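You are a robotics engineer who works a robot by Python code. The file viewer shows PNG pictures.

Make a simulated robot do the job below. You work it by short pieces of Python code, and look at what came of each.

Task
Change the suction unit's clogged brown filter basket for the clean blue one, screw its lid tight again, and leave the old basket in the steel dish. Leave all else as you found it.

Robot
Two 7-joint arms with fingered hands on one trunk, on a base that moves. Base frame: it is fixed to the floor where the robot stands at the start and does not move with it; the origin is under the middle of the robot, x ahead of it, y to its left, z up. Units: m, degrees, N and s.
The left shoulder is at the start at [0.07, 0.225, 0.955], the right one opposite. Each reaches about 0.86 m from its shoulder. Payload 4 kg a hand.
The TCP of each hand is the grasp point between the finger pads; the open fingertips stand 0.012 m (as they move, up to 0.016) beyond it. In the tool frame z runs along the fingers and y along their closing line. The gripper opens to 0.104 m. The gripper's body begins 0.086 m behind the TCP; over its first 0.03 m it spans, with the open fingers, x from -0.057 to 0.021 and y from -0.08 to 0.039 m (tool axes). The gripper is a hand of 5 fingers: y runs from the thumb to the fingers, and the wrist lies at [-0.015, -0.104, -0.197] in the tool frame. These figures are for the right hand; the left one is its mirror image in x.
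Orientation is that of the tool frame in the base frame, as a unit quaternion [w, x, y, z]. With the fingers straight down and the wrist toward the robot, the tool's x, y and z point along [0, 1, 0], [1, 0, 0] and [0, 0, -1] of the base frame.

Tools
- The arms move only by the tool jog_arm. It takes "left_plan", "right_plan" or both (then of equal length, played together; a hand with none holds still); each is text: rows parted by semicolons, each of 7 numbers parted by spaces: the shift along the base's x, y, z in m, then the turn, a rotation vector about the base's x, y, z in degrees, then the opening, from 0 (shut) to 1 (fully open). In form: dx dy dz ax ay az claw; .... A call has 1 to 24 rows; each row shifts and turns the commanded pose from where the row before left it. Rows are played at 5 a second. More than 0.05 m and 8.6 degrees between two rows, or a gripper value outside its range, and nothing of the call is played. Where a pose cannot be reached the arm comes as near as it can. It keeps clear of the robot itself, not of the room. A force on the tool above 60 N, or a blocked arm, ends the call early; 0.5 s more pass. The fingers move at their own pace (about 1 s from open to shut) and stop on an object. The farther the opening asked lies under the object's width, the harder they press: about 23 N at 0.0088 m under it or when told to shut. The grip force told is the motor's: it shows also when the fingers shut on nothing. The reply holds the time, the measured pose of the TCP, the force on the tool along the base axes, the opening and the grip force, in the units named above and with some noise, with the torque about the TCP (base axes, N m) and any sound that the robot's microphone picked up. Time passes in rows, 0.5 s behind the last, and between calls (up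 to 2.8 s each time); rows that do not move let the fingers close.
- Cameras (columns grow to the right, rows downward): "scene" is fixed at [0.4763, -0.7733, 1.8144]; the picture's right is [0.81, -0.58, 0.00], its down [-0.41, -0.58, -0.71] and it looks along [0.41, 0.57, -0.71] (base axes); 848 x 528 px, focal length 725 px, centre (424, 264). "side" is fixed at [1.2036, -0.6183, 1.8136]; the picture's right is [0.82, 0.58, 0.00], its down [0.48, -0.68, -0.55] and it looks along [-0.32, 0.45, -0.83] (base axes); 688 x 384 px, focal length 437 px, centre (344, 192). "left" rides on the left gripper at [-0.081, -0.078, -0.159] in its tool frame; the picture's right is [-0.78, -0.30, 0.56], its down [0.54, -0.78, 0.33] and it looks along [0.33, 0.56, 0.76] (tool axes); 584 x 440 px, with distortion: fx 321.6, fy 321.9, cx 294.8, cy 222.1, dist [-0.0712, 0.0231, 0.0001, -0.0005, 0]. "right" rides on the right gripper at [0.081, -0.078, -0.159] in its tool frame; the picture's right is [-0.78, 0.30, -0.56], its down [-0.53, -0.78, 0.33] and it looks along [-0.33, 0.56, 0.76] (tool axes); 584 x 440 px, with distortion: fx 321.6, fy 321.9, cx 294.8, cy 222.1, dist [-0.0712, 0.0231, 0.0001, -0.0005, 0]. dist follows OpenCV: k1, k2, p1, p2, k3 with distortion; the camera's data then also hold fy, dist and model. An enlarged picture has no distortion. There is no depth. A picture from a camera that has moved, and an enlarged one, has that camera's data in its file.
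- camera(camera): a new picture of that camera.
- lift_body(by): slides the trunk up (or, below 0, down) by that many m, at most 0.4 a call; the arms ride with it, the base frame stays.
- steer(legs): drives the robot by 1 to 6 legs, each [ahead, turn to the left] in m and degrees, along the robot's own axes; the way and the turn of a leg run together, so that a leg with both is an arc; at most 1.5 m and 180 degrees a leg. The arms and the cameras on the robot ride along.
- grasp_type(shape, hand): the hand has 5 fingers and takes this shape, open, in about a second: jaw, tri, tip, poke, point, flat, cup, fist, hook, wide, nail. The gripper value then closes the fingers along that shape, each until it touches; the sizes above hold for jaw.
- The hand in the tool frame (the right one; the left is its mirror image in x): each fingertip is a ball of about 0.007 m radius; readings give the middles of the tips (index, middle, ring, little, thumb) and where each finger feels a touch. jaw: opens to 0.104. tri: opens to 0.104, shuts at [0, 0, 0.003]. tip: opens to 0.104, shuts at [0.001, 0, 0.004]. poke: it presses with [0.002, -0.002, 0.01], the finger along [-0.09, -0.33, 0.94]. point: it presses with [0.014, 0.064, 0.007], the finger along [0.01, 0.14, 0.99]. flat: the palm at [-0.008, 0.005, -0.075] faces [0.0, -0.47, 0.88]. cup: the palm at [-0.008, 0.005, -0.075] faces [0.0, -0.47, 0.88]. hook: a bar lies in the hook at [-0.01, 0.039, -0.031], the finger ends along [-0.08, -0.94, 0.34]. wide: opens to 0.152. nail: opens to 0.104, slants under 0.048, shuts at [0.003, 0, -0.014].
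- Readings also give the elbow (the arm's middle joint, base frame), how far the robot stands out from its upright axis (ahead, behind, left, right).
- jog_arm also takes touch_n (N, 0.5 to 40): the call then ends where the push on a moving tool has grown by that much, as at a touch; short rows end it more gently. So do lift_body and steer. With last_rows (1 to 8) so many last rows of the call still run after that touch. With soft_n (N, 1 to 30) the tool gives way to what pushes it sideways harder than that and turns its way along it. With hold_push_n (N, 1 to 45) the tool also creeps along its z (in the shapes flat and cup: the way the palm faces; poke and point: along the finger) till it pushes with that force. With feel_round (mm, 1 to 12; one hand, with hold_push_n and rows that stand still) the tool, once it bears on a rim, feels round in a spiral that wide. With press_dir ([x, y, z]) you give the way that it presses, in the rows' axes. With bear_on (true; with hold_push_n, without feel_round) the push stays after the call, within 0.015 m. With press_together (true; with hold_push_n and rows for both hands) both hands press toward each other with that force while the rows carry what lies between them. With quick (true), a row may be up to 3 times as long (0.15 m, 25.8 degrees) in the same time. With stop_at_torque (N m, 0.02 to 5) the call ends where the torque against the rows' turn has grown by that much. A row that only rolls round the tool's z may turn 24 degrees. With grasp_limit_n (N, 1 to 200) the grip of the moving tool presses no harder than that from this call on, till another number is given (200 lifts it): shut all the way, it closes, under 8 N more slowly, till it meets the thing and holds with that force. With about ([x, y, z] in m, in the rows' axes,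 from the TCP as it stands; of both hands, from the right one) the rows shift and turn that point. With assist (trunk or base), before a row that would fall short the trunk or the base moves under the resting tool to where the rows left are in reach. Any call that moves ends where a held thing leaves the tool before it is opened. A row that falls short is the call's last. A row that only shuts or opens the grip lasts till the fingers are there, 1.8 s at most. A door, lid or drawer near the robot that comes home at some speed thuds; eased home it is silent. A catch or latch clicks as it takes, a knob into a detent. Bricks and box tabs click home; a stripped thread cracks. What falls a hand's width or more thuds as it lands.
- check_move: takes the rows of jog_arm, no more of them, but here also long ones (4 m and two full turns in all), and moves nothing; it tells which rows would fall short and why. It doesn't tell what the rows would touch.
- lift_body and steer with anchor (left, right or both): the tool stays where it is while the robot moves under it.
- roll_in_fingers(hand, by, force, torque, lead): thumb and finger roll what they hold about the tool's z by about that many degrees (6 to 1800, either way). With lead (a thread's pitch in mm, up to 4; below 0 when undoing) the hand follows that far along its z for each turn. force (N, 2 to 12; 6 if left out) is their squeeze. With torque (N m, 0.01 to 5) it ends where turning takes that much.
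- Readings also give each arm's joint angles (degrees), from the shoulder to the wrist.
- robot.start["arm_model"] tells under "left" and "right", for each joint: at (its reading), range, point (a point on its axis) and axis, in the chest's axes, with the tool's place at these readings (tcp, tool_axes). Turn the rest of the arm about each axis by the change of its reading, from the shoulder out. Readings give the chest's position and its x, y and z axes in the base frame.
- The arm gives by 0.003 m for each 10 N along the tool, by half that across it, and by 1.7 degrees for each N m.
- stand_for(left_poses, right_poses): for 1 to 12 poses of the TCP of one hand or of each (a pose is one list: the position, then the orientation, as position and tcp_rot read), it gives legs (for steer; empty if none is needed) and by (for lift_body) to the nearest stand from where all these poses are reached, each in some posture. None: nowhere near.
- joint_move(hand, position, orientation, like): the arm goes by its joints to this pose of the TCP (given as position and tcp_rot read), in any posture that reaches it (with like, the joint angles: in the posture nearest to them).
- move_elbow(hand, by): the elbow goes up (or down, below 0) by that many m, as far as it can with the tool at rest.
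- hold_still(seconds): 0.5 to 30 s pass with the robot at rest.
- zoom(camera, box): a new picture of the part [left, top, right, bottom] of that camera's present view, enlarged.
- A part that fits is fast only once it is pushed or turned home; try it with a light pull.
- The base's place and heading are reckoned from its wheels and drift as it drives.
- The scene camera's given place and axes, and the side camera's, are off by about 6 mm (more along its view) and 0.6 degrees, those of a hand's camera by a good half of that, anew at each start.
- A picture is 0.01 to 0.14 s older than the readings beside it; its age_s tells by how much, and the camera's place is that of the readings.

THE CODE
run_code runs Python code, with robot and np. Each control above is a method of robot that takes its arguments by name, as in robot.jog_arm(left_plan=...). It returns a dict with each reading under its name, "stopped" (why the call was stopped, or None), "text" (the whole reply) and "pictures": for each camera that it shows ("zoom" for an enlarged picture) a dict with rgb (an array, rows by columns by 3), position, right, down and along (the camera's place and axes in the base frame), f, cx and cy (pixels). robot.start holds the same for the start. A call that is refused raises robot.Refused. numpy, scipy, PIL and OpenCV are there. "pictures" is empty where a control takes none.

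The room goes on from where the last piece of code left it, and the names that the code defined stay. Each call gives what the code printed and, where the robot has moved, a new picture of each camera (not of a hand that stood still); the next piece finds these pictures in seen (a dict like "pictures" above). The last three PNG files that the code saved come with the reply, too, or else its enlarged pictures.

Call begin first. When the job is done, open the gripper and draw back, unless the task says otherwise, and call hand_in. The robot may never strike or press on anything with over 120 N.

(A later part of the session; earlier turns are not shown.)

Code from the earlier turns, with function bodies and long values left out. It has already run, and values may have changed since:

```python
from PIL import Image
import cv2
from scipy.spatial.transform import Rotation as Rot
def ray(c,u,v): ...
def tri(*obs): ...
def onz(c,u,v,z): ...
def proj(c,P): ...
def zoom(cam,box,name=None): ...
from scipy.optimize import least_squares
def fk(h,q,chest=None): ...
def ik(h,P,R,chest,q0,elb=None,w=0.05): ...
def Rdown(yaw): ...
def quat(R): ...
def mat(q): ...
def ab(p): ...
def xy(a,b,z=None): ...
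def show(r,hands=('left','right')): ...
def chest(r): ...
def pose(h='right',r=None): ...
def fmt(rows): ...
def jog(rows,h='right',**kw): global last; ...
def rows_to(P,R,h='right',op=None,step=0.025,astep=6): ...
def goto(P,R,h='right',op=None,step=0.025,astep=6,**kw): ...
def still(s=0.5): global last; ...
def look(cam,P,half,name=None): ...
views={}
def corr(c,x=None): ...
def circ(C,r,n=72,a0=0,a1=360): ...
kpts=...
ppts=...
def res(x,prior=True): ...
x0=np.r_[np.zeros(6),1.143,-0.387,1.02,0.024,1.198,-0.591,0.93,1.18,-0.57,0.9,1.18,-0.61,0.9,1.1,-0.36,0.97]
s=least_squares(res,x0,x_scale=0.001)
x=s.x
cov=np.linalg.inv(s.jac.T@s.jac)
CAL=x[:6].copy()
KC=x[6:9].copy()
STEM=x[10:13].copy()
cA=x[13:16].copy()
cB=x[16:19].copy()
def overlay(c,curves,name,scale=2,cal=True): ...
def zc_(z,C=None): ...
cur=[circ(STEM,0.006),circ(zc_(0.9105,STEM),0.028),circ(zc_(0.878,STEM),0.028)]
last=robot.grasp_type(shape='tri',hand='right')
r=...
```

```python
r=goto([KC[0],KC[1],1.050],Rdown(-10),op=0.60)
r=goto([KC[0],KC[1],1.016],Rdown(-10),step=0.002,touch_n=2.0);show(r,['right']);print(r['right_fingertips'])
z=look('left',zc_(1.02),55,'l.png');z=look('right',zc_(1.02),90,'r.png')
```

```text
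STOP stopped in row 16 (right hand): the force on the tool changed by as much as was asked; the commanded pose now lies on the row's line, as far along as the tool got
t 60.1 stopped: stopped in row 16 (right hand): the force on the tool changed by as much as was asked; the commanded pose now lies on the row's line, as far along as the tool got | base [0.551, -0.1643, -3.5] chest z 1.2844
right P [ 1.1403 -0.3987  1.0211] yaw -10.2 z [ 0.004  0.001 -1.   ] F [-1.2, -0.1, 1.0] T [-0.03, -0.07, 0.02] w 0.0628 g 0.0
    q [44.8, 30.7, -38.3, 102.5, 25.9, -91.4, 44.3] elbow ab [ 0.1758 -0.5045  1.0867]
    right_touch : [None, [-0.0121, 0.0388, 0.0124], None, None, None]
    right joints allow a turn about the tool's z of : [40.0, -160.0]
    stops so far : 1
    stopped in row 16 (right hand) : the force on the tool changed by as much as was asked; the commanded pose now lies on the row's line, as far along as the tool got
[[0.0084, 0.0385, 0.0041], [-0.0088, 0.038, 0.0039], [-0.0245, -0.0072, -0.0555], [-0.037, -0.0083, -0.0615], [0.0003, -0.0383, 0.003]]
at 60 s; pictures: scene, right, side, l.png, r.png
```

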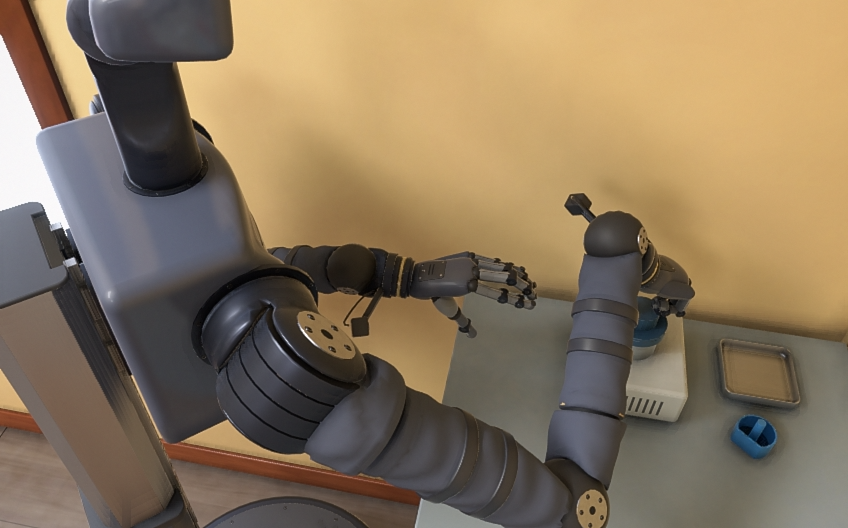

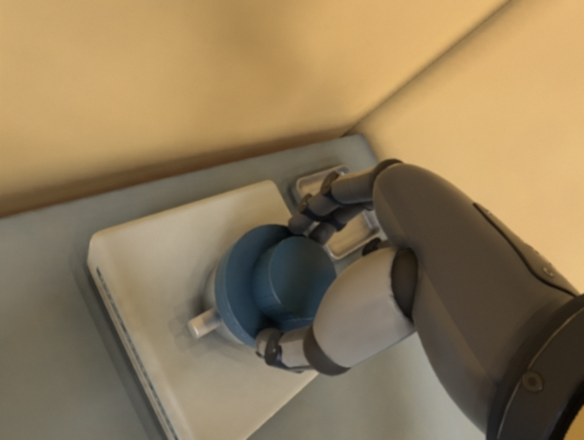

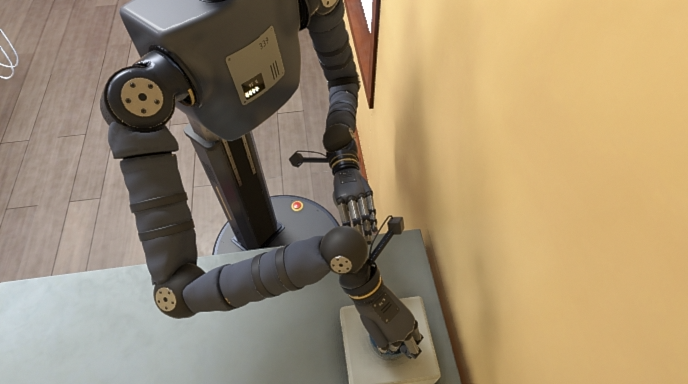

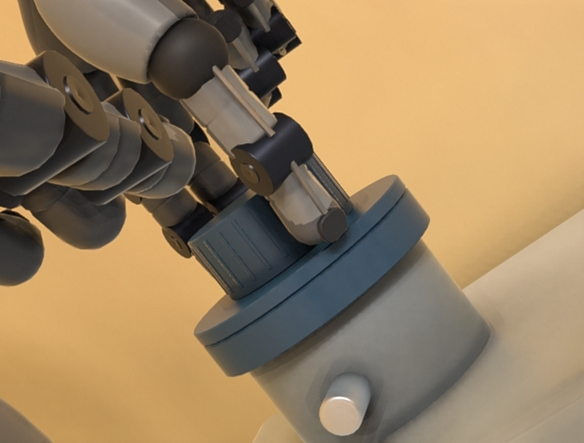

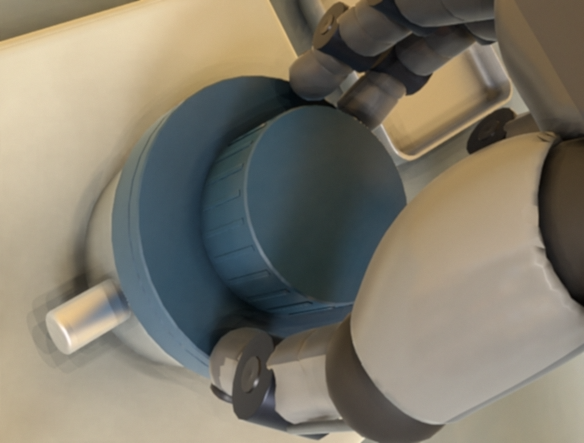

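```python
CAL[2]+=0.003;KC[2]-=0.003;STEM[2]-=0.003;cA[2]-=0.003;cB[2]-=0.003
ZG=1.0242
ref_scene=zoom('scene',[560,290,720,430],None)
r=goto([KC[0],KC[1],ZG],Rdown(-10),step=0.003)
r=jog([[0,0,0,0,0,0,0.0]],grasp_limit_n=200);r=jog([[0,0,0,0,0,0,0.0]]*3);show(r,['right']);print(r['right_fingertips'])
for i in range(2):
    r=jog([[0,0,0,0,0,2,0.0]]*3,stop_at_torque=0.8);show(r,['right'])
    if r['stopped']: break
z=look('left',zc_(1.0),70,'l.png');z=look('right',zc_(1.02),110,'r.png')
```

```text
t 63.8 stopped: None | base [0.551, -0.1643, -3.5] chest z 1.2844
right P [ 1.1399 -0.3968  1.0254] yaw -10.1 z [-0.003 -0.005 -1.   ] F [2.5, 1.5, 0.3] T [0.01, -0.05, 0.0] w 0.036 g 23.1
    q [45.4, 30.4, -38.4, 102.5, 26.0, -92.4, 44.1] elbow ab [ 0.1775 -0.4987  1.0922]
    left_mean force : [-0.15, -0.11, -0.09]
    right_mean force : [0.77, 0.34, -0.35]
    right_touch : [[0.0069, 0.0218, 0.0041], [-0.0076, 0.0234, 0.0044], None, None, [0.0001, -0.0235, 0.0031]]
    right joints allow a turn about the tool's z of : [40.0, -160.0]
    stops so far : 1
[[0.0089, 0.0264, 0.0036], [-0.0104, 0.0274, 0.0036], [-0.025, -0.0056, -0.0654], [-0.0375, -0.0043, -0.0712], [0.0002, -0.0289, 0.0035]]
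t 64.7 stopped: None | base [0.551, -0.1643, -3.5] chest z 1.2836
right P [ 1.1398 -0.3977  1.0246] yaw -4.2 z [-0.003 -0.006 -1.   ] F [2.5, -1.9, 0.4] T [-0.01, -0.01, -0.22] w 0.036 g 22.9
    q [45.2, 31.9, -37.9, 102.5, 29.7, -89.2, 38.6] elbow ab [ 0.1787 -0.5048  1.0929]
    right_touch : [[0.0071, 0.0219, 0.0038], [-0.0088, 0.0221, 0.004], None, None, [0.0024, -0.0248, 0.003]]
    right joints allow a turn about the tool's z of : [50.0, -150.0]
    stops so far : 1
t 65.8 stopped: None | base [0.551, -0.1643, -3.5] chest z 1.2836
right P [ 1.1398 -0.3978  1.0246] yaw 1.3 z [-0.003 -0.    -1.   ] F [1.8, -1.6, 0.5] T [-0.01, 0.02, -0.37] w 0.0364 g 22.8
    q [45.0, 33.2, -37.1, 102.1, 33.6, -86.1, 33.2] elbow ab [ 0.177  -0.5131  1.096 ]
    right_touch : [[0.0068, 0.0218, 0.0035], [-0.0085, 0.0225, 0.0037], None, None, [0.0026, -0.0239, 0.0026]]
    right joints allow a turn about the tool's z of : [50.0, -150.0]
    stops so far : 1
at 66 s; pictures: scene, right, side, l.png, r.png
```

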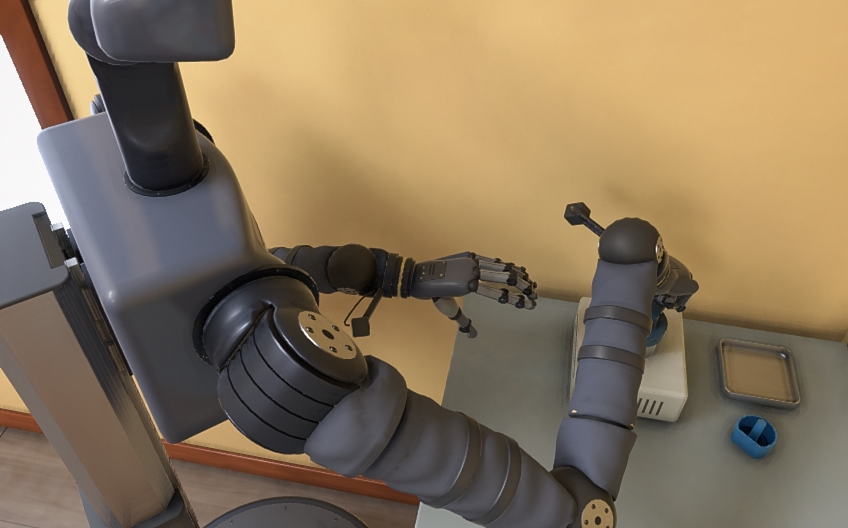

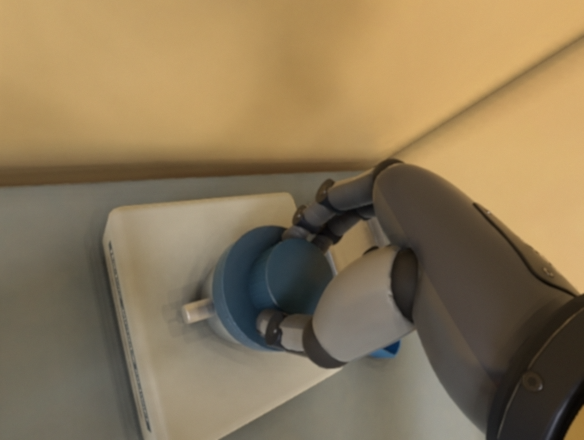

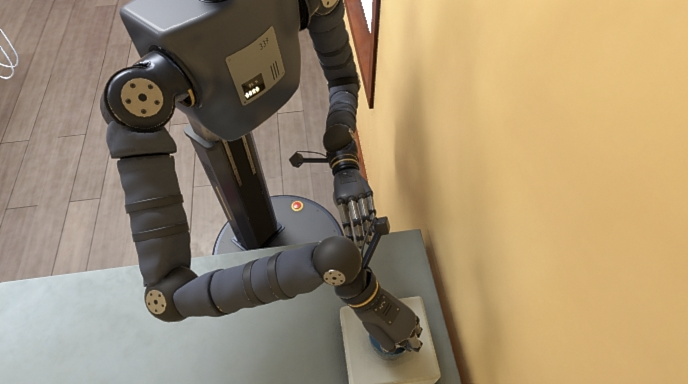

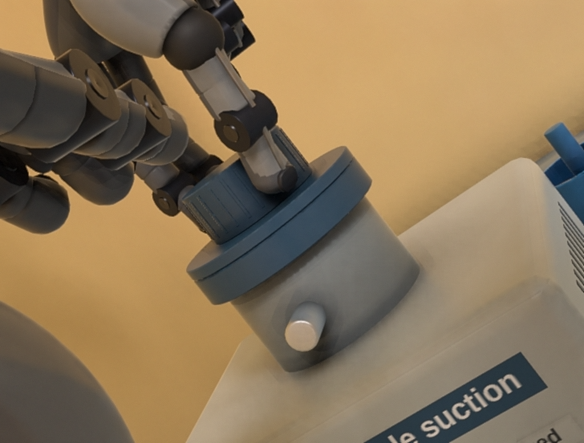

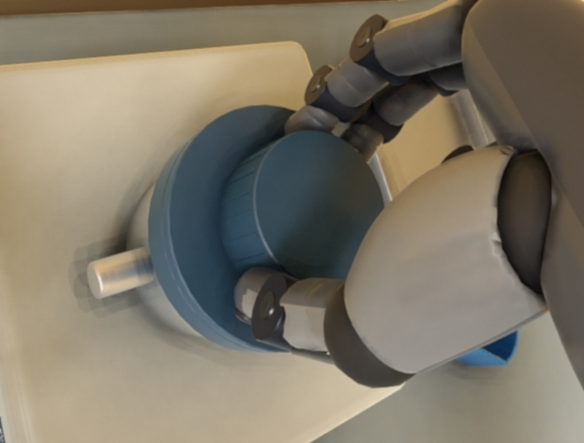

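```python
LB=[255,190,380,290]
def lz(name=None,box=None): return zoom('left',box or LB,name)
def shift(a,b,box):
    g=lambda c:cv2.cvtColor(np.ascontiguousarray(c['rgb']),cv2.COLOR_RGB2GRAY).astype(np.float32)
    A,B=g(a),g(b);l,t,rr,bt=box
    m=cv2.matchTemplate(B,A[t:bt,l:rr],cv2.TM_CCOEFF_NORMED);_,s,_,p=cv2.minMaxLoc(m);return p[0]-l,p[1]-t,round(s,2)
def yaw(r=None,h='right'):
    R=pose(h,r)[1];return float(np.degrees(np.arctan2(R[1,1],R[0,1])))
def brief(r,h='right'):
    extra={k:v for k,v in r.items() if 'sound' in k or 'heard' in k or 'micro' in k}
    print('yaw %.1f'%yaw(r,h),'P',np.array(r[h+'_position']),'F',r[h+'_wrist_force'],'T',r[h+'_wrist_torque'],'w',r[h+'_gripper_width'],'g',r[h+'_grip_force'],r['stopped'] or '',extra or '')
UB=[285,200,445,350]
u0=lz('l0.png',UB)
seq=[lz()]
for i in range(5):
    r=jog([[0,0,0,0,0,2,0.0]]*2,stop_at_torque=0.8);brief(r)
    u=lz(None,UB);sh=shift(u0,u,[150,230,380,330]);print('  unit shift',sh);seq.append(lz())
    if r['stopped'] or abs(sh[0])+abs(sh[1])>8: break
Image.fromarray(np.vstack([np.hstack([s_['rgb'][20:320,120:480] for s_ in (seq+seq[-1:]*6)[j:j+3]]) for j in (0,3)])).save('seq.png')
```

```text
yaw 5.4 P [ 1.1399 -0.3958  1.0251] F [0.1, -0.5, -0.4] T [-0.01, 0.01, -0.24] w 0.0363 g 23.0  
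  unit shift (1, -1, 0.99)
yaw 9.8 P [ 1.1395 -0.3936  1.0234] F [0.5, 2.7, 0.5] T [0.02, -0.04, -0.11] w 0.0363 g 23.0  
  unit shift (2, -1, 0.99)
yaw 13.8 P [ 1.1393 -0.3937  1.0235] F [-0.4, 3.3, 0.7] T [0.0, -0.04, -0.05] w 0.0358 g 23.1  
  unit shift (1, -1, 0.98)
yaw 18.0 P [ 1.1392 -0.394   1.0234] F [0.4, 2.4, 0.1] T [0.0, 0.02, -0.05] w 0.0358 g 22.8  
  unit shift (2, -1, 0.99)
yaw 22.2 P [ 1.1402 -0.3966  1.0262] F [-1.2, 1.2, 0.3] T [0.04, 0.05, -0.03] w 0.0358 g 18.0  
  unit shift (1, 0, 0.99)
at 70 s; pictures: scene, right, side, l0.png, seq.png
```

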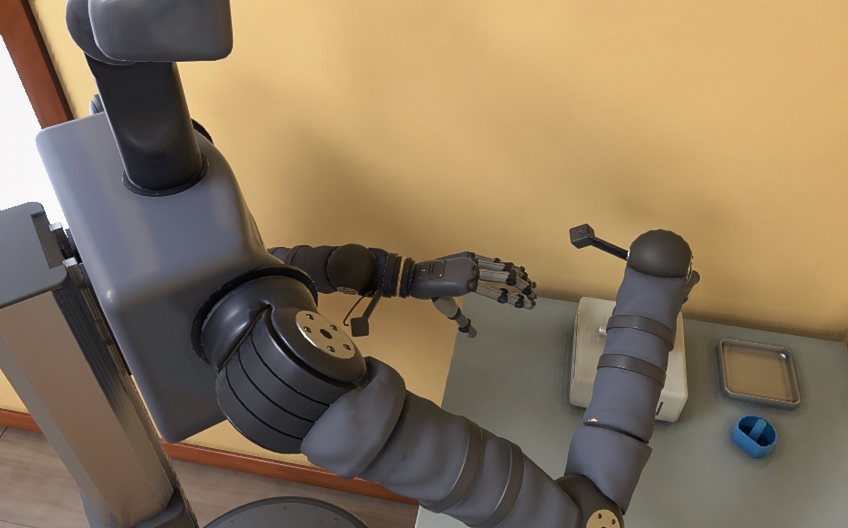

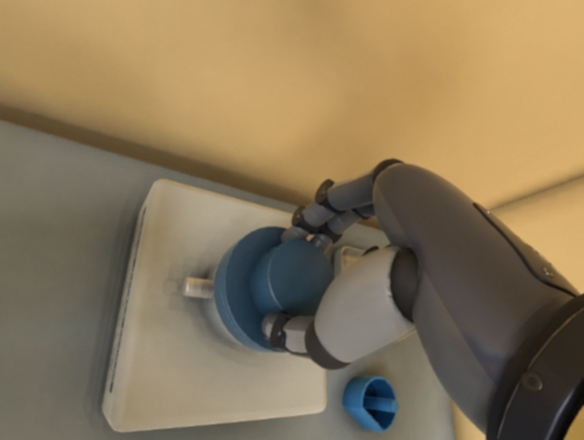

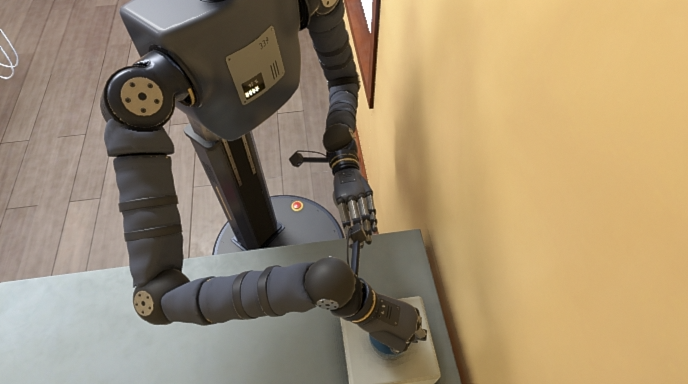

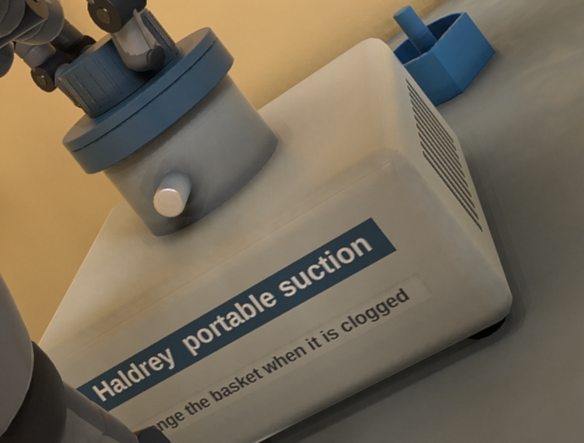

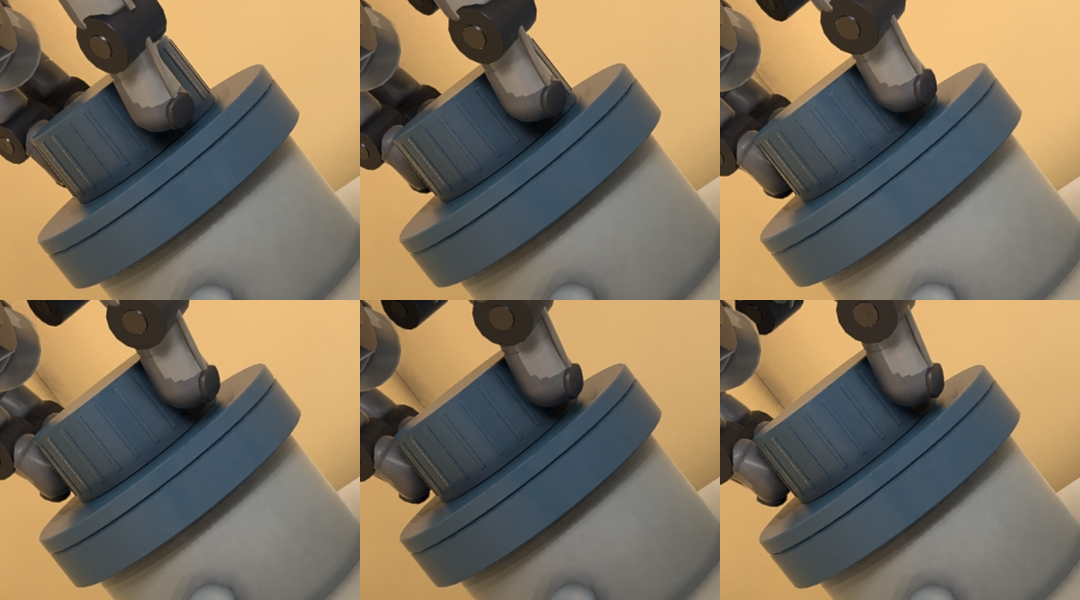

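```python
def turn_to(y,op,dz=0.0,astep=4,C=None,**kw):
    C=KC if C is None else C
    p,_=pose()
    return goto([C[0],C[1],p[2]+dz],Rdown(y),op=op,astep=astep,**kw)
r=goto([KC[0],KC[1],ZG+0.0005],Rdown(58),op=0,astep=4,stop_at_torque=0.5);brief(r)
r=goto([KC[0],KC[1],ZG+0.001],Rdown(92),op=0,astep=4,stop_at_torque=0.5);brief(r)
r=still(1);print(r['right_mean force']);show(r,['right'])
a=lz('l1.png')
```

```text
yaw 57.7 P [ 1.1389 -0.3967  1.0246] F [-1.8, 1.7, 2.9] T [-0.01, -0.03, -0.03] w 0.0366 g 23.4  
yaw 92.3 P [ 1.1385 -0.3978  1.0253] F [-4.2, 2.6, 2.0] T [0.05, 0.02, -0.02] w 0.0364 g 23.5  
[-4.06, 2.24, 1.99]
t 75.0 stopped: None | base [0.551, -0.1643, -3.5] chest z 1.284
right P [ 1.1384 -0.3978  1.0253] yaw 92.3 z [-0.004 -0.002 -1.   ] F [-4.0, 2.1, 1.5] T [0.06, 0.04, -0.06] w 0.0364 g 23.4
    q [60.2, 28.3, -39.3, 63.7, 85.8, -96.1, -71.2] elbow ab [ 0.2012 -0.4566  1.1481]
    left_mean force : [0.12, -0.09, 0.01]
    right_mean force : [-4.06, 2.24, 1.99]
    right_touch : [[0.0067, 0.0208, 0.0044], [-0.0078, 0.0224, 0.0043], None, None, [-0.0003, -0.0237, 0.0034]]
    stops so far : 1
at 75 s; pictures: scene, right, side, l1.png
```

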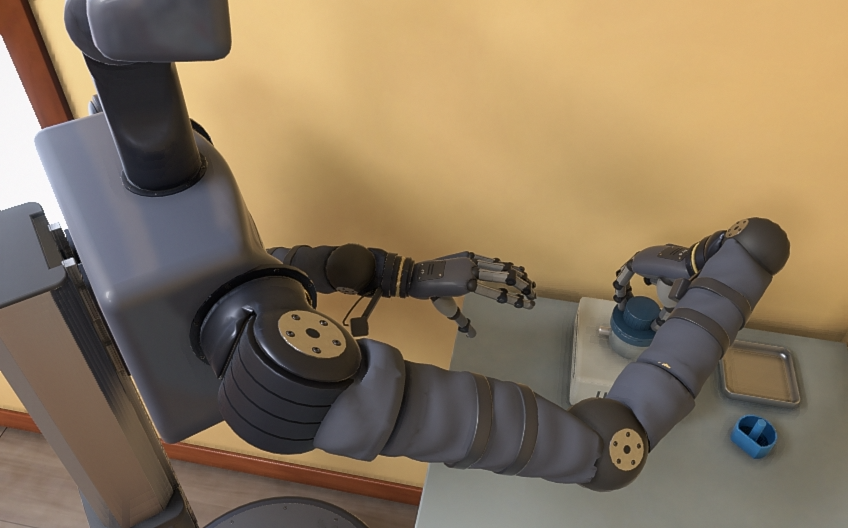

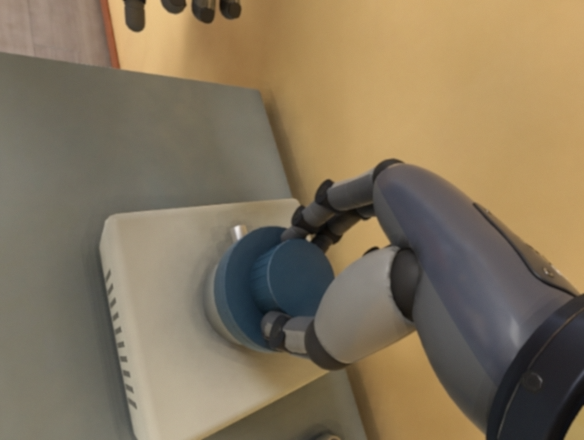

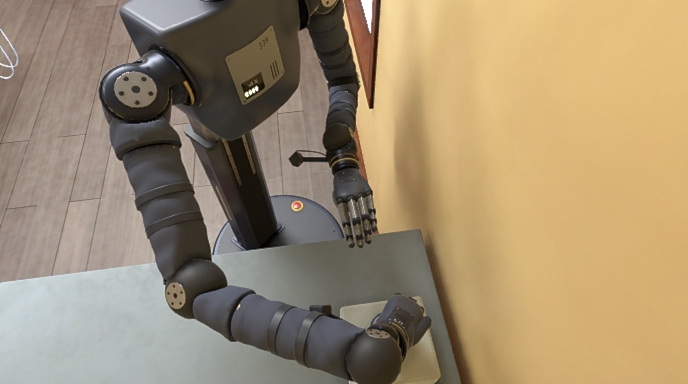

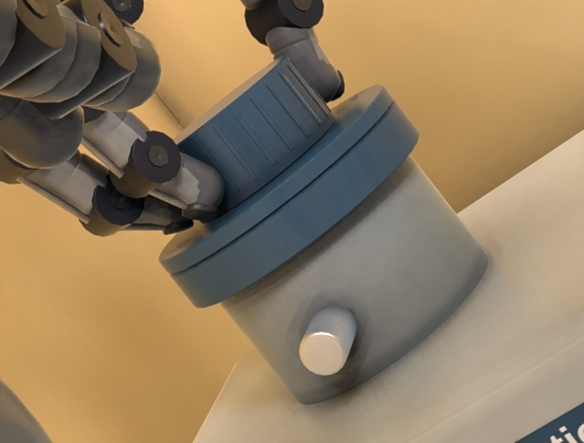

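```python
def grip(op=0.0,**kw):
    r=jog([[0,0,0,0,0,0,op]],**kw);r=jog([[0,0,0,0,0,0,op]]*2);return r
def pulltest(d=0.003):
    f0=np.array(still(0.6)['right_mean force']);p0=pose()[0]
    r=jog([[0,0,d/3,0,0,0,0]]*3,touch_n=6)
    f1=np.array(still(0.6)['right_mean force']);p1=pose()[0]
    print('pull: F',f0,'->',f1,'dz',round(p1[2]-p0[2],4),r['stopped'])
    return f1[2]-f0[2],f1[2]
total=102
jog([[0,0,0,0,0,0,0.62]])
r=goto([KC[0],KC[1],ZG+0.002],Rdown(-10),astep=7);r=goto([KC[0],KC[1],ZG+0.001],Rdown(-10));brief(r)
r=grip();brief(r)
r=goto([KC[0],KC[1],ZG+0.002],Rdown(40),op=0,astep=4,stop_at_torque=0.5);brief(r)
r=goto([KC[0],KC[1],ZG+0.0025],Rdown(90),op=0,astep=4,stop_at_torque=0.5);brief(r)
total+=100
pulltest()
a=lz('l1.png')
```

```text
yaw -10.1 P [ 1.1409 -0.3972  1.0258] F [0.4, 0.6, 0.7] T [0.0, 0.0, -0.02] w 0.0653 g 0.1  
yaw -10.0 P [ 1.1407 -0.3975  1.0254] F [2.3, 0.2, 0.2] T [-0.02, -0.02, 0.07] w 0.0371 g 17.2  
yaw 39.7 P [ 1.1417 -0.3962  1.0251] F [0.2, 2.7, -1.8] T [-0.03, 0.0, -0.04] w 0.0356 g 23.1  
yaw 90.3 P [ 1.1398 -0.3969  1.0269] F [-1.9, 5.1, -1.6] T [0.07, 0.01, -0.04] w 0.0353 g 23.2  
pull: F [-1.38  4.48 -2.91] -> [-1.17  4.98 -6.46] dz 0.0003 None
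at 92 s; pictures: scene, side, l1.png
```

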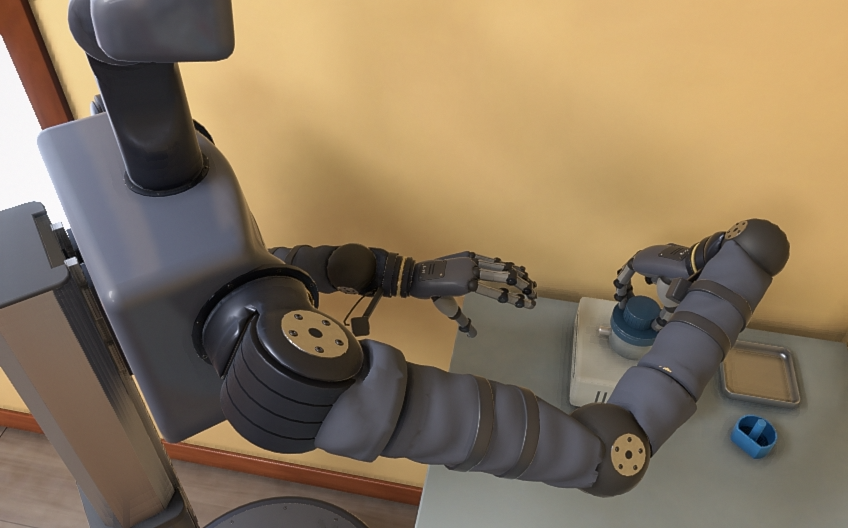

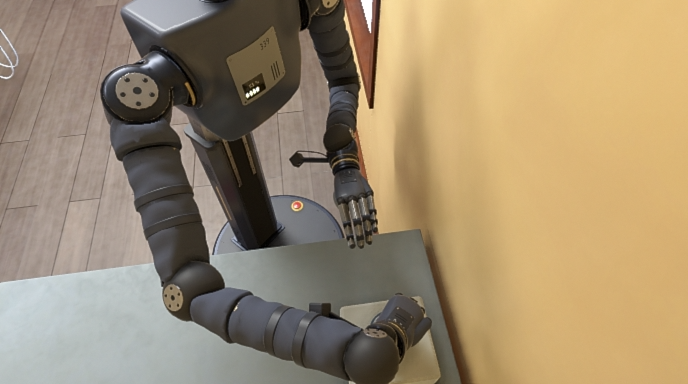

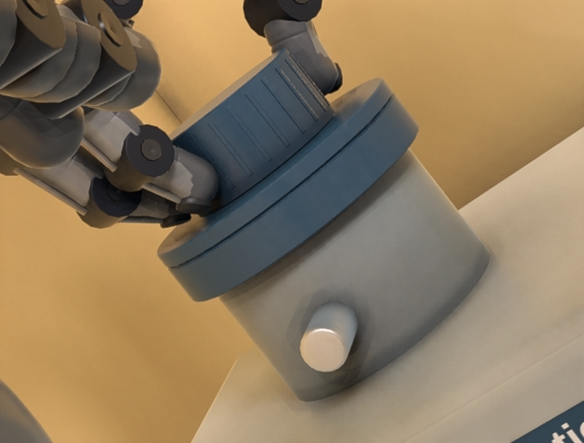

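```python
jog([[0,0,-0.002,0,0,0,0]]*2)
jog([[0,0,0,0,0,0,0.62]])
r=goto([KC[0],KC[1],ZG+0.003],Rdown(-10),astep=7);r=goto([KC[0],KC[1],ZG+0.002],Rdown(-10));brief(r)
r=grip();brief(r)
free=False
for i in range(3):
    r=jog([[0,0,0.00004,0,0,4,0]]*8,stop_at_torque=0.5);brief(r);total+=32
    df,f=pulltest()
    if f>-2.0: free=True;break
    jog([[0,0,-0.001,0,0,0,0]]*3)
print(total,free)
a=lz('l1.png')
```

```text
yaw -10.3 P [ 1.1398 -0.3968  1.0265] F [-0.1, 0.4, -0.6] T [-0.02, -0.02, 0.03] w 0.0639 g 0.1  
yaw -10.2 P [ 1.1398 -0.3967  1.0265] F [0.3, 0.4, -0.2] T [0.03, 0.06, -0.02] w 0.0382 g 23.1  
yaw 21.8 P [ 1.1394 -0.3968  1.0268] F [-2.5, 0.3, 0.3] T [-0.01, 0.12, -0.09] w 0.0377 g 22.9  
pull: F [-2.69  1.3   0.37] -> [-2.43  1.91 -4.31] dz 0.0001 None
yaw 54.1 P [ 1.1394 -0.3963  1.0267] F [-5.2, 1.8, 0.2] T [0.02, 0.0, -0.04] w 0.0365 g 22.3  
pull: F [-4.92  1.89 -0.42] -> [-5.28  1.38 -2.62] dz 0.0002 None
yaw 85.8 P [ 1.1396 -0.3982  1.0269] F [-3.1, -0.3, 0.6] T [0.02, 0.02, -0.05] w 0.0368 g 22.8  
pull: F [-4.3   0.46 -0.09] -> [-5.79  1.86 -3.45] dz 0.0003 None
298 False
at 115 s; pictures: scene, right, side, l1.png
```

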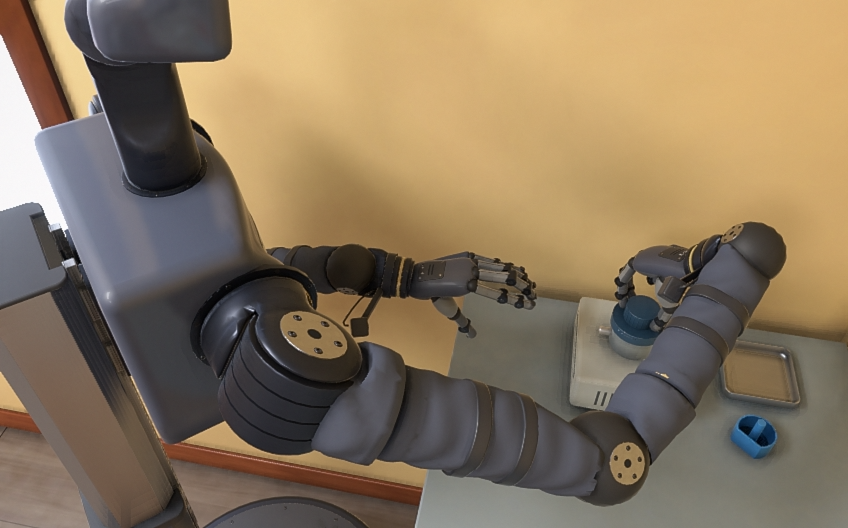

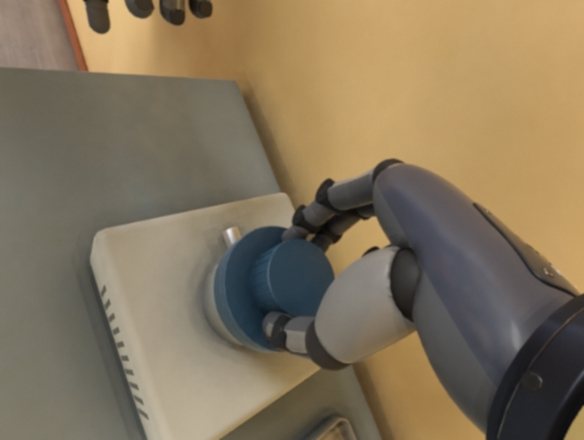

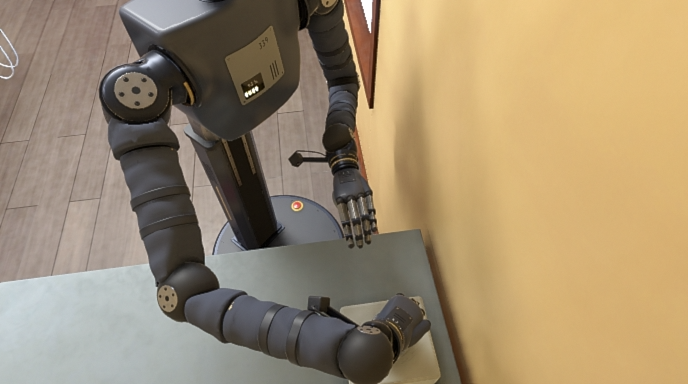

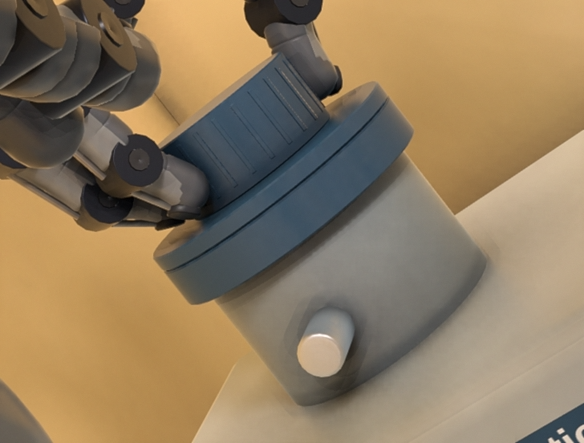

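```python
def undo_stroke(zg):
    global total
    jog([[0,0,0,0,0,0,0.62]])
    r=goto([KC[0],KC[1],zg+0.001],Rdown(-10),astep=7);r=goto([KC[0],KC[1],zg],Rdown(-10));brief(r)
    r=grip();brief(r)
    for i in range(3):
        r=jog([[0,0,0.00004,0,0,4,0]]*8,stop_at_torque=0.5);brief(r);total+=32
        df,f=pulltest(0.004)
        if f>-2.0: return True
        jog([[0,0,-0.001,0,0,0,0]]*4)
    return False
free=undo_stroke(ZG+0.003);print(total,free)
a=lz('l1.png')
```

```text
yaw -9.7 P [ 1.1397 -0.397   1.0275] F [0.8, 0.2, -0.1] T [-0.03, -0.01, -0.01] w 0.0646 g 0.0  
yaw -9.6 P [ 1.1398 -0.3967  1.0272] F [-0.7, 0.8, 0.4] T [-0.01, -0.02, 0.0] w 0.0375 g 23.0  
yaw 22.2 P [ 1.1396 -0.3969  1.0275] F [-0.1, 2.5, -0.4] T [0.01, -0.04, -0.07] w 0.0367 g 23.0  
pull: F [1.08 2.53 0.01] -> [ 1.52  2.51 -4.57] dz 0.0005 None
yaw 54.5 P [ 1.1397 -0.3969  1.0278] F [0.2, 0.4, 1.1] T [0.02, -0.02, -0.06] w 0.0361 g 22.9  
pull: F [0.11 0.59 1.02] -> [-1.82  0.45 -5.93] dz 0.0015 None
yaw 86.4 P [ 1.1389 -0.398   1.0284] F [-2.8, 0.6, 1.3] T [0.05, 0.02, 0.0] w 0.0359 g 23.4  
pull: F [-2.18  1.32  0.66] -> [-1.47  0.93 -0.87] dz 0.0001 stopped in row 3 (right hand): the force on the tool changed by as much as was asked; the commanded pose now lies on the row's line, as far along as the tool got
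394 True
at 138 s; pictures: scene, side, l1.png
```

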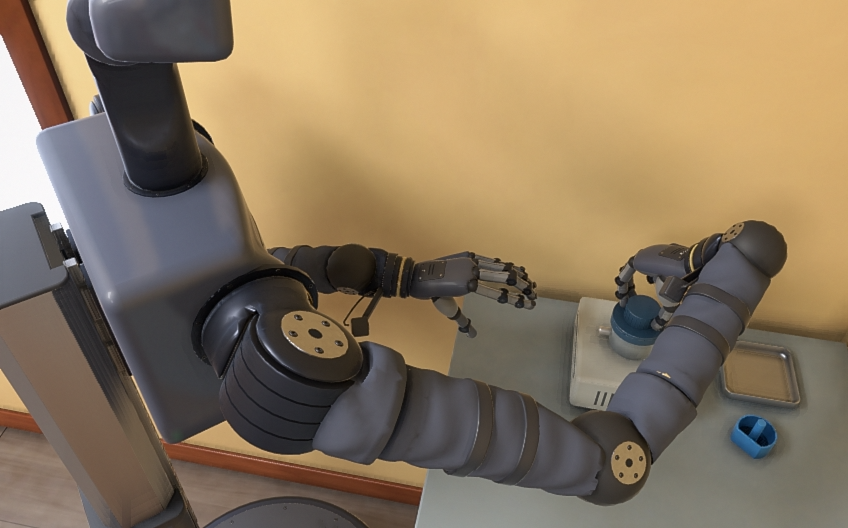

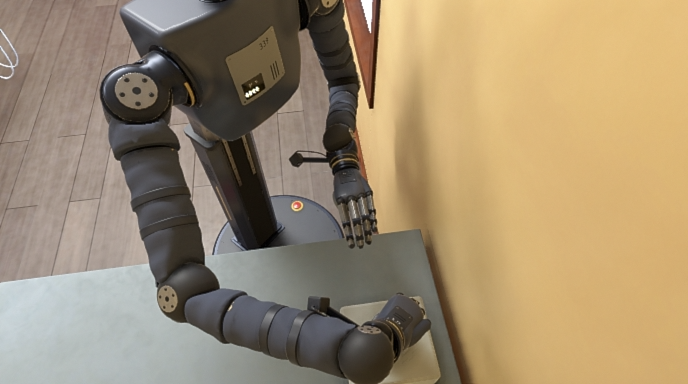

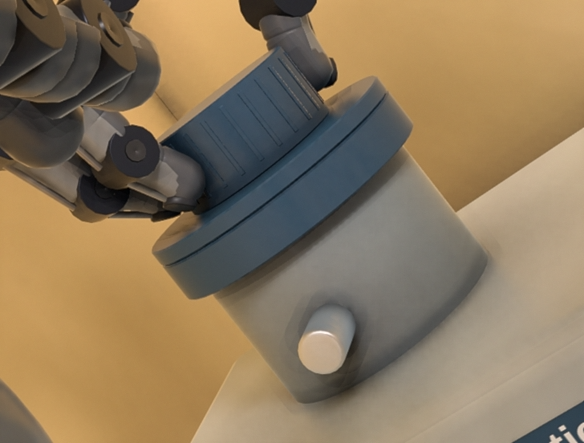

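```python
def undo_stroke(zg):
    global total
    jog([[0,0,0,0,0,0,0.62]])
    r=goto([KC[0],KC[1],zg+0.001],Rdown(-10),astep=7);r=goto([KC[0],KC[1],zg],Rdown(-10));brief(r)
    r=grip();brief(r)
    for i in range(3):
        r=jog([[0,0,0.00004,0,0,4,0]]*8,stop_at_torque=0.5);brief(r);total+=32
        z0=pose()[0][2]
        r=jog([[0,0,0.001,0,0,0,0]]*4,touch_n=6);st=r['stopped']
        r=still(0.6);dz=pose()[0][2]-z0;print('  pull',r['right_mean force'],round(dz,4),bool(st))
        if not st and r['right_mean force'][2]>-2.0 and dz>0.002: return True
        if not st: jog([[0,0,-0.001,0,0,0,0]]*4)
    return False
free=undo_stroke(ZG+0.004);print(total,free)
a=lz('l1.png')
```

```text
yaw -10.0 P [ 1.1375 -0.3982  1.0276] F [0.4, 1.0, 0.3] T [-0.03, 0.02, -0.03] w 0.0648 g 0.1  
yaw -9.8 P [ 1.1379 -0.3982  1.0272] F [1.6, -0.3, 0.8] T [0.0, 0.03, 0.0] w 0.0385 g 22.8  
yaw 21.8 P [ 1.1379 -0.3982  1.0274] F [1.3, -1.2, -0.5] T [0.01, 0.02, -0.01] w 0.0378 g 22.8  
  pull [1.32, -0.45, -4.23] 0.0004 False
yaw 53.7 P [ 1.1401 -0.3985  1.0282] F [2.6, -0.7, 1.2] T [0.02, -0.05, -0.06] w 0.0365 g 22.7  
  pull [3.4, 0.77, -3.71] 0.0005 False
yaw 86.3 P [ 1.1401 -0.3981  1.0286] F [3.7, 0.5, 0.0] T [0.04, -0.02, -0.05] w 0.0362 g 23.1  
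  pull [3.14, 0.94, -4.1] 0.0017 False
490 False
at 160 s; pictures: scene, side, l1.png
```

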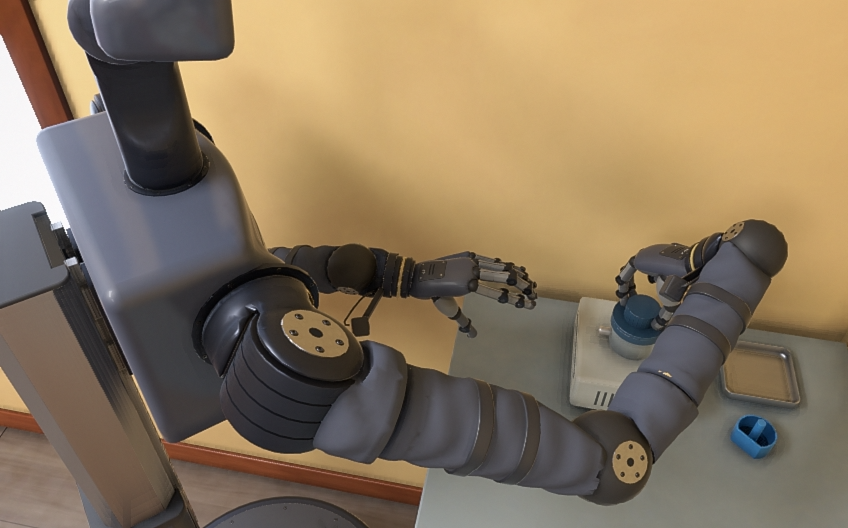

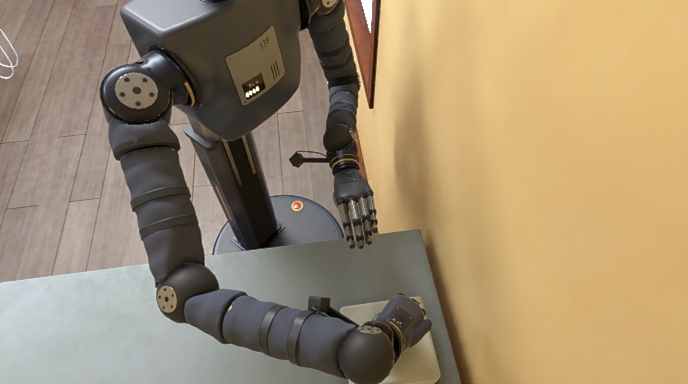

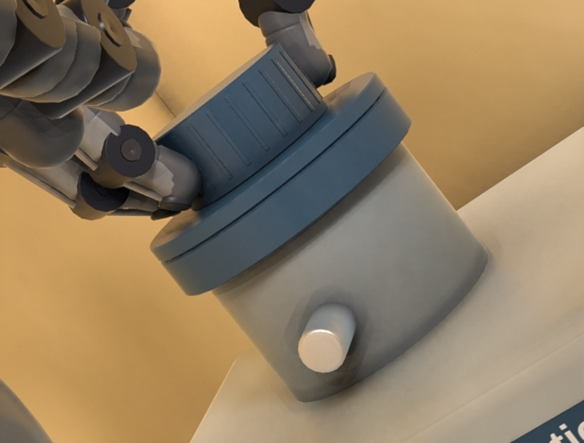

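```python
free=undo_stroke(ZG+0.005);print(total,free)
a=lz('l1.png')
```

```text
yaw -9.6 P [ 1.1407 -0.3996  1.0301] F [-0.7, 0.5, 0.5] T [-0.04, 0.02, 0.0] w 0.0636 g 0.0  
yaw -9.6 P [ 1.1406 -0.3994  1.0302] F [0.5, 0.9, 0.4] T [0.0, 0.01, 0.03] w 0.0372 g 23.0  
yaw 22.3 P [ 1.1405 -0.3991  1.0304] F [-0.3, 0.8, -0.8] T [0.02, -0.04, -0.08] w 0.0363 g 22.7  
  pull [-0.78, 1.36, -2.13] -0.0005 True
yaw 54.4 P [ 1.14   -0.3982  1.0302] F [-0.7, 2.0, -1.9] T [-0.01, 0.0, -0.05] w 0.036 g 23.4  
  pull [0.15, 2.6, -7.34] 0.0001 False
yaw 86.2 P [ 1.1407 -0.3979  1.0301] F [0.4, 1.5, -2.6] T [0.01, -0.02, -0.01] w 0.0358 g 22.9  
  pull [-0.09, 3.06, -7.14] 0.0004 False
586 False
at 181 s; pictures: scene, side, l1.png
```

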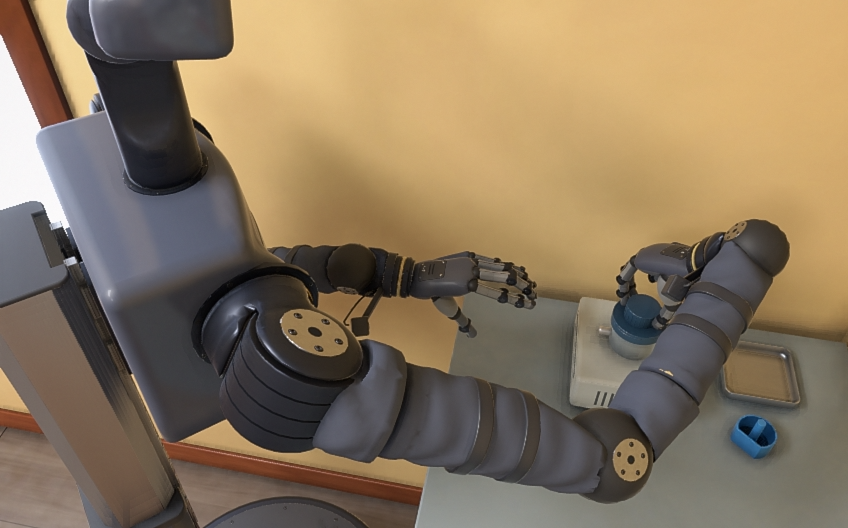

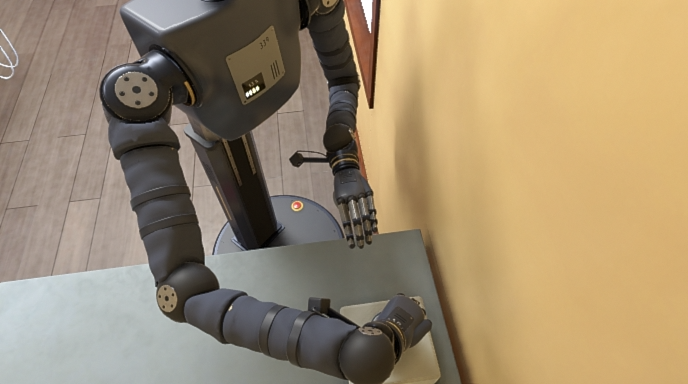

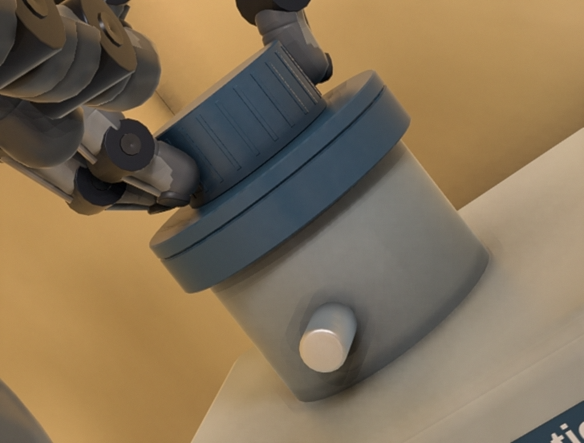

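```python
free=undo_stroke(ZG+0.0055);print(total,free)
a=lz('l1.png')
```

```text
yaw -10.2 P [ 1.1386 -0.3968  1.0294] F [0.0, -0.1, 0.1] T [0.0, -0.03, 0.0] w 0.0658 g 0.0  
yaw -10.1 P [ 1.1395 -0.397   1.0299] F [0.1, 0.3, 1.2] T [-0.03, 0.01, 0.02] w 0.0381 g 23.3  
yaw 22.2 P [ 1.1393 -0.397   1.03  ] F [2.2, -0.7, 0.2] T [0.01, -0.02, -0.08] w 0.0383 g 23.1  
  pull [-0.16, -0.02, 0.05] 0.0 True
yaw 54.3 P [ 1.1374 -0.3985  1.0298] F [2.0, -1.1, -0.1] T [0.02, 0.0, -0.03] w 0.0374 g 23.0  
  pull [0.63, -0.73, -6.84] 0.0011 False
yaw 85.6 P [ 1.1389 -0.3974  1.0306] F [1.9, -1.8, -0.9] T [-0.01, 0.0, -0.03] w 0.037 g 22.9  
  pull [2.75, -1.82, -5.08] 0.0004 False
682 False
at 202 s; pictures: scene, side, l1.png
```

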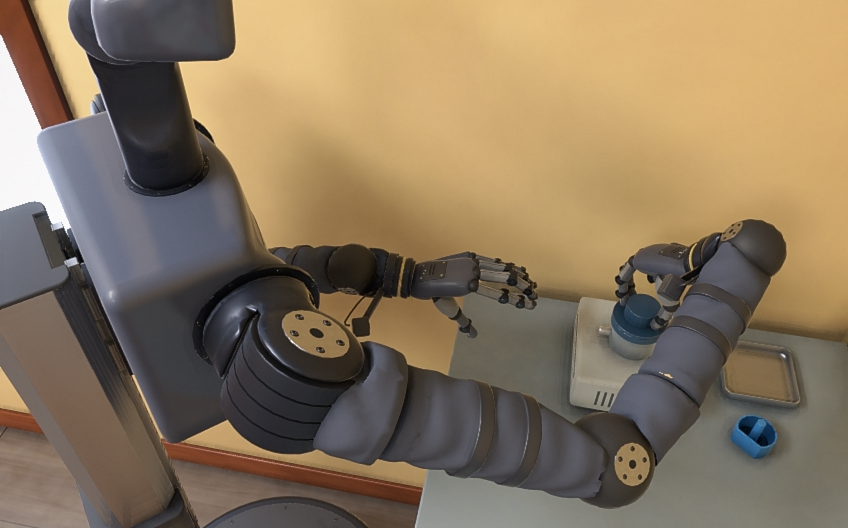

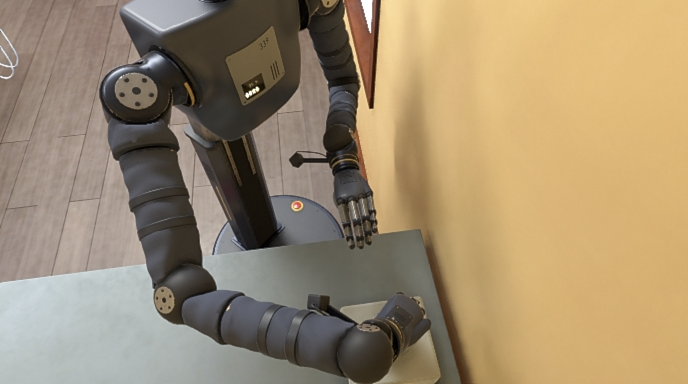

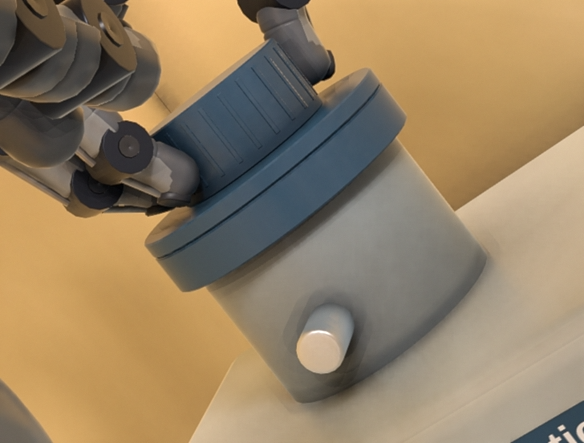

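```python
free=undo_stroke(ZG+0.0062);print(total,free)
a=lz('l1.png')
```

```text
yaw -9.8 P [ 1.1397 -0.3966  1.0318] F [0.0, 0.0, 0.6] T [-0.02, 0.01, -0.02] w 0.0638 g 0.0  
yaw -9.8 P [ 1.1397 -0.3969  1.0317] F [-0.8, 0.1, -0.3] T [0.0, -0.01, -0.02] w 0.0372 g 23.3  
yaw 21.9 P [ 1.1408 -0.398   1.0312] F [0.7, 0.9, 0.1] T [0.04, 0.0, 0.0] w 0.0372 g 23.4  
  pull [-1.53, 0.47, -6.29] -0.0004 False
yaw 53.9 P [ 1.1392 -0.3959  1.0305] F [-2.9, 0.7, 0.0] T [0.0, -0.02, 0.02] w 0.0364 g 23.2  
  pull [-0.78, 0.44, -0.49] 0.0035 False
746 True
at 219 s; pictures: scene, right, side, l1.png
```

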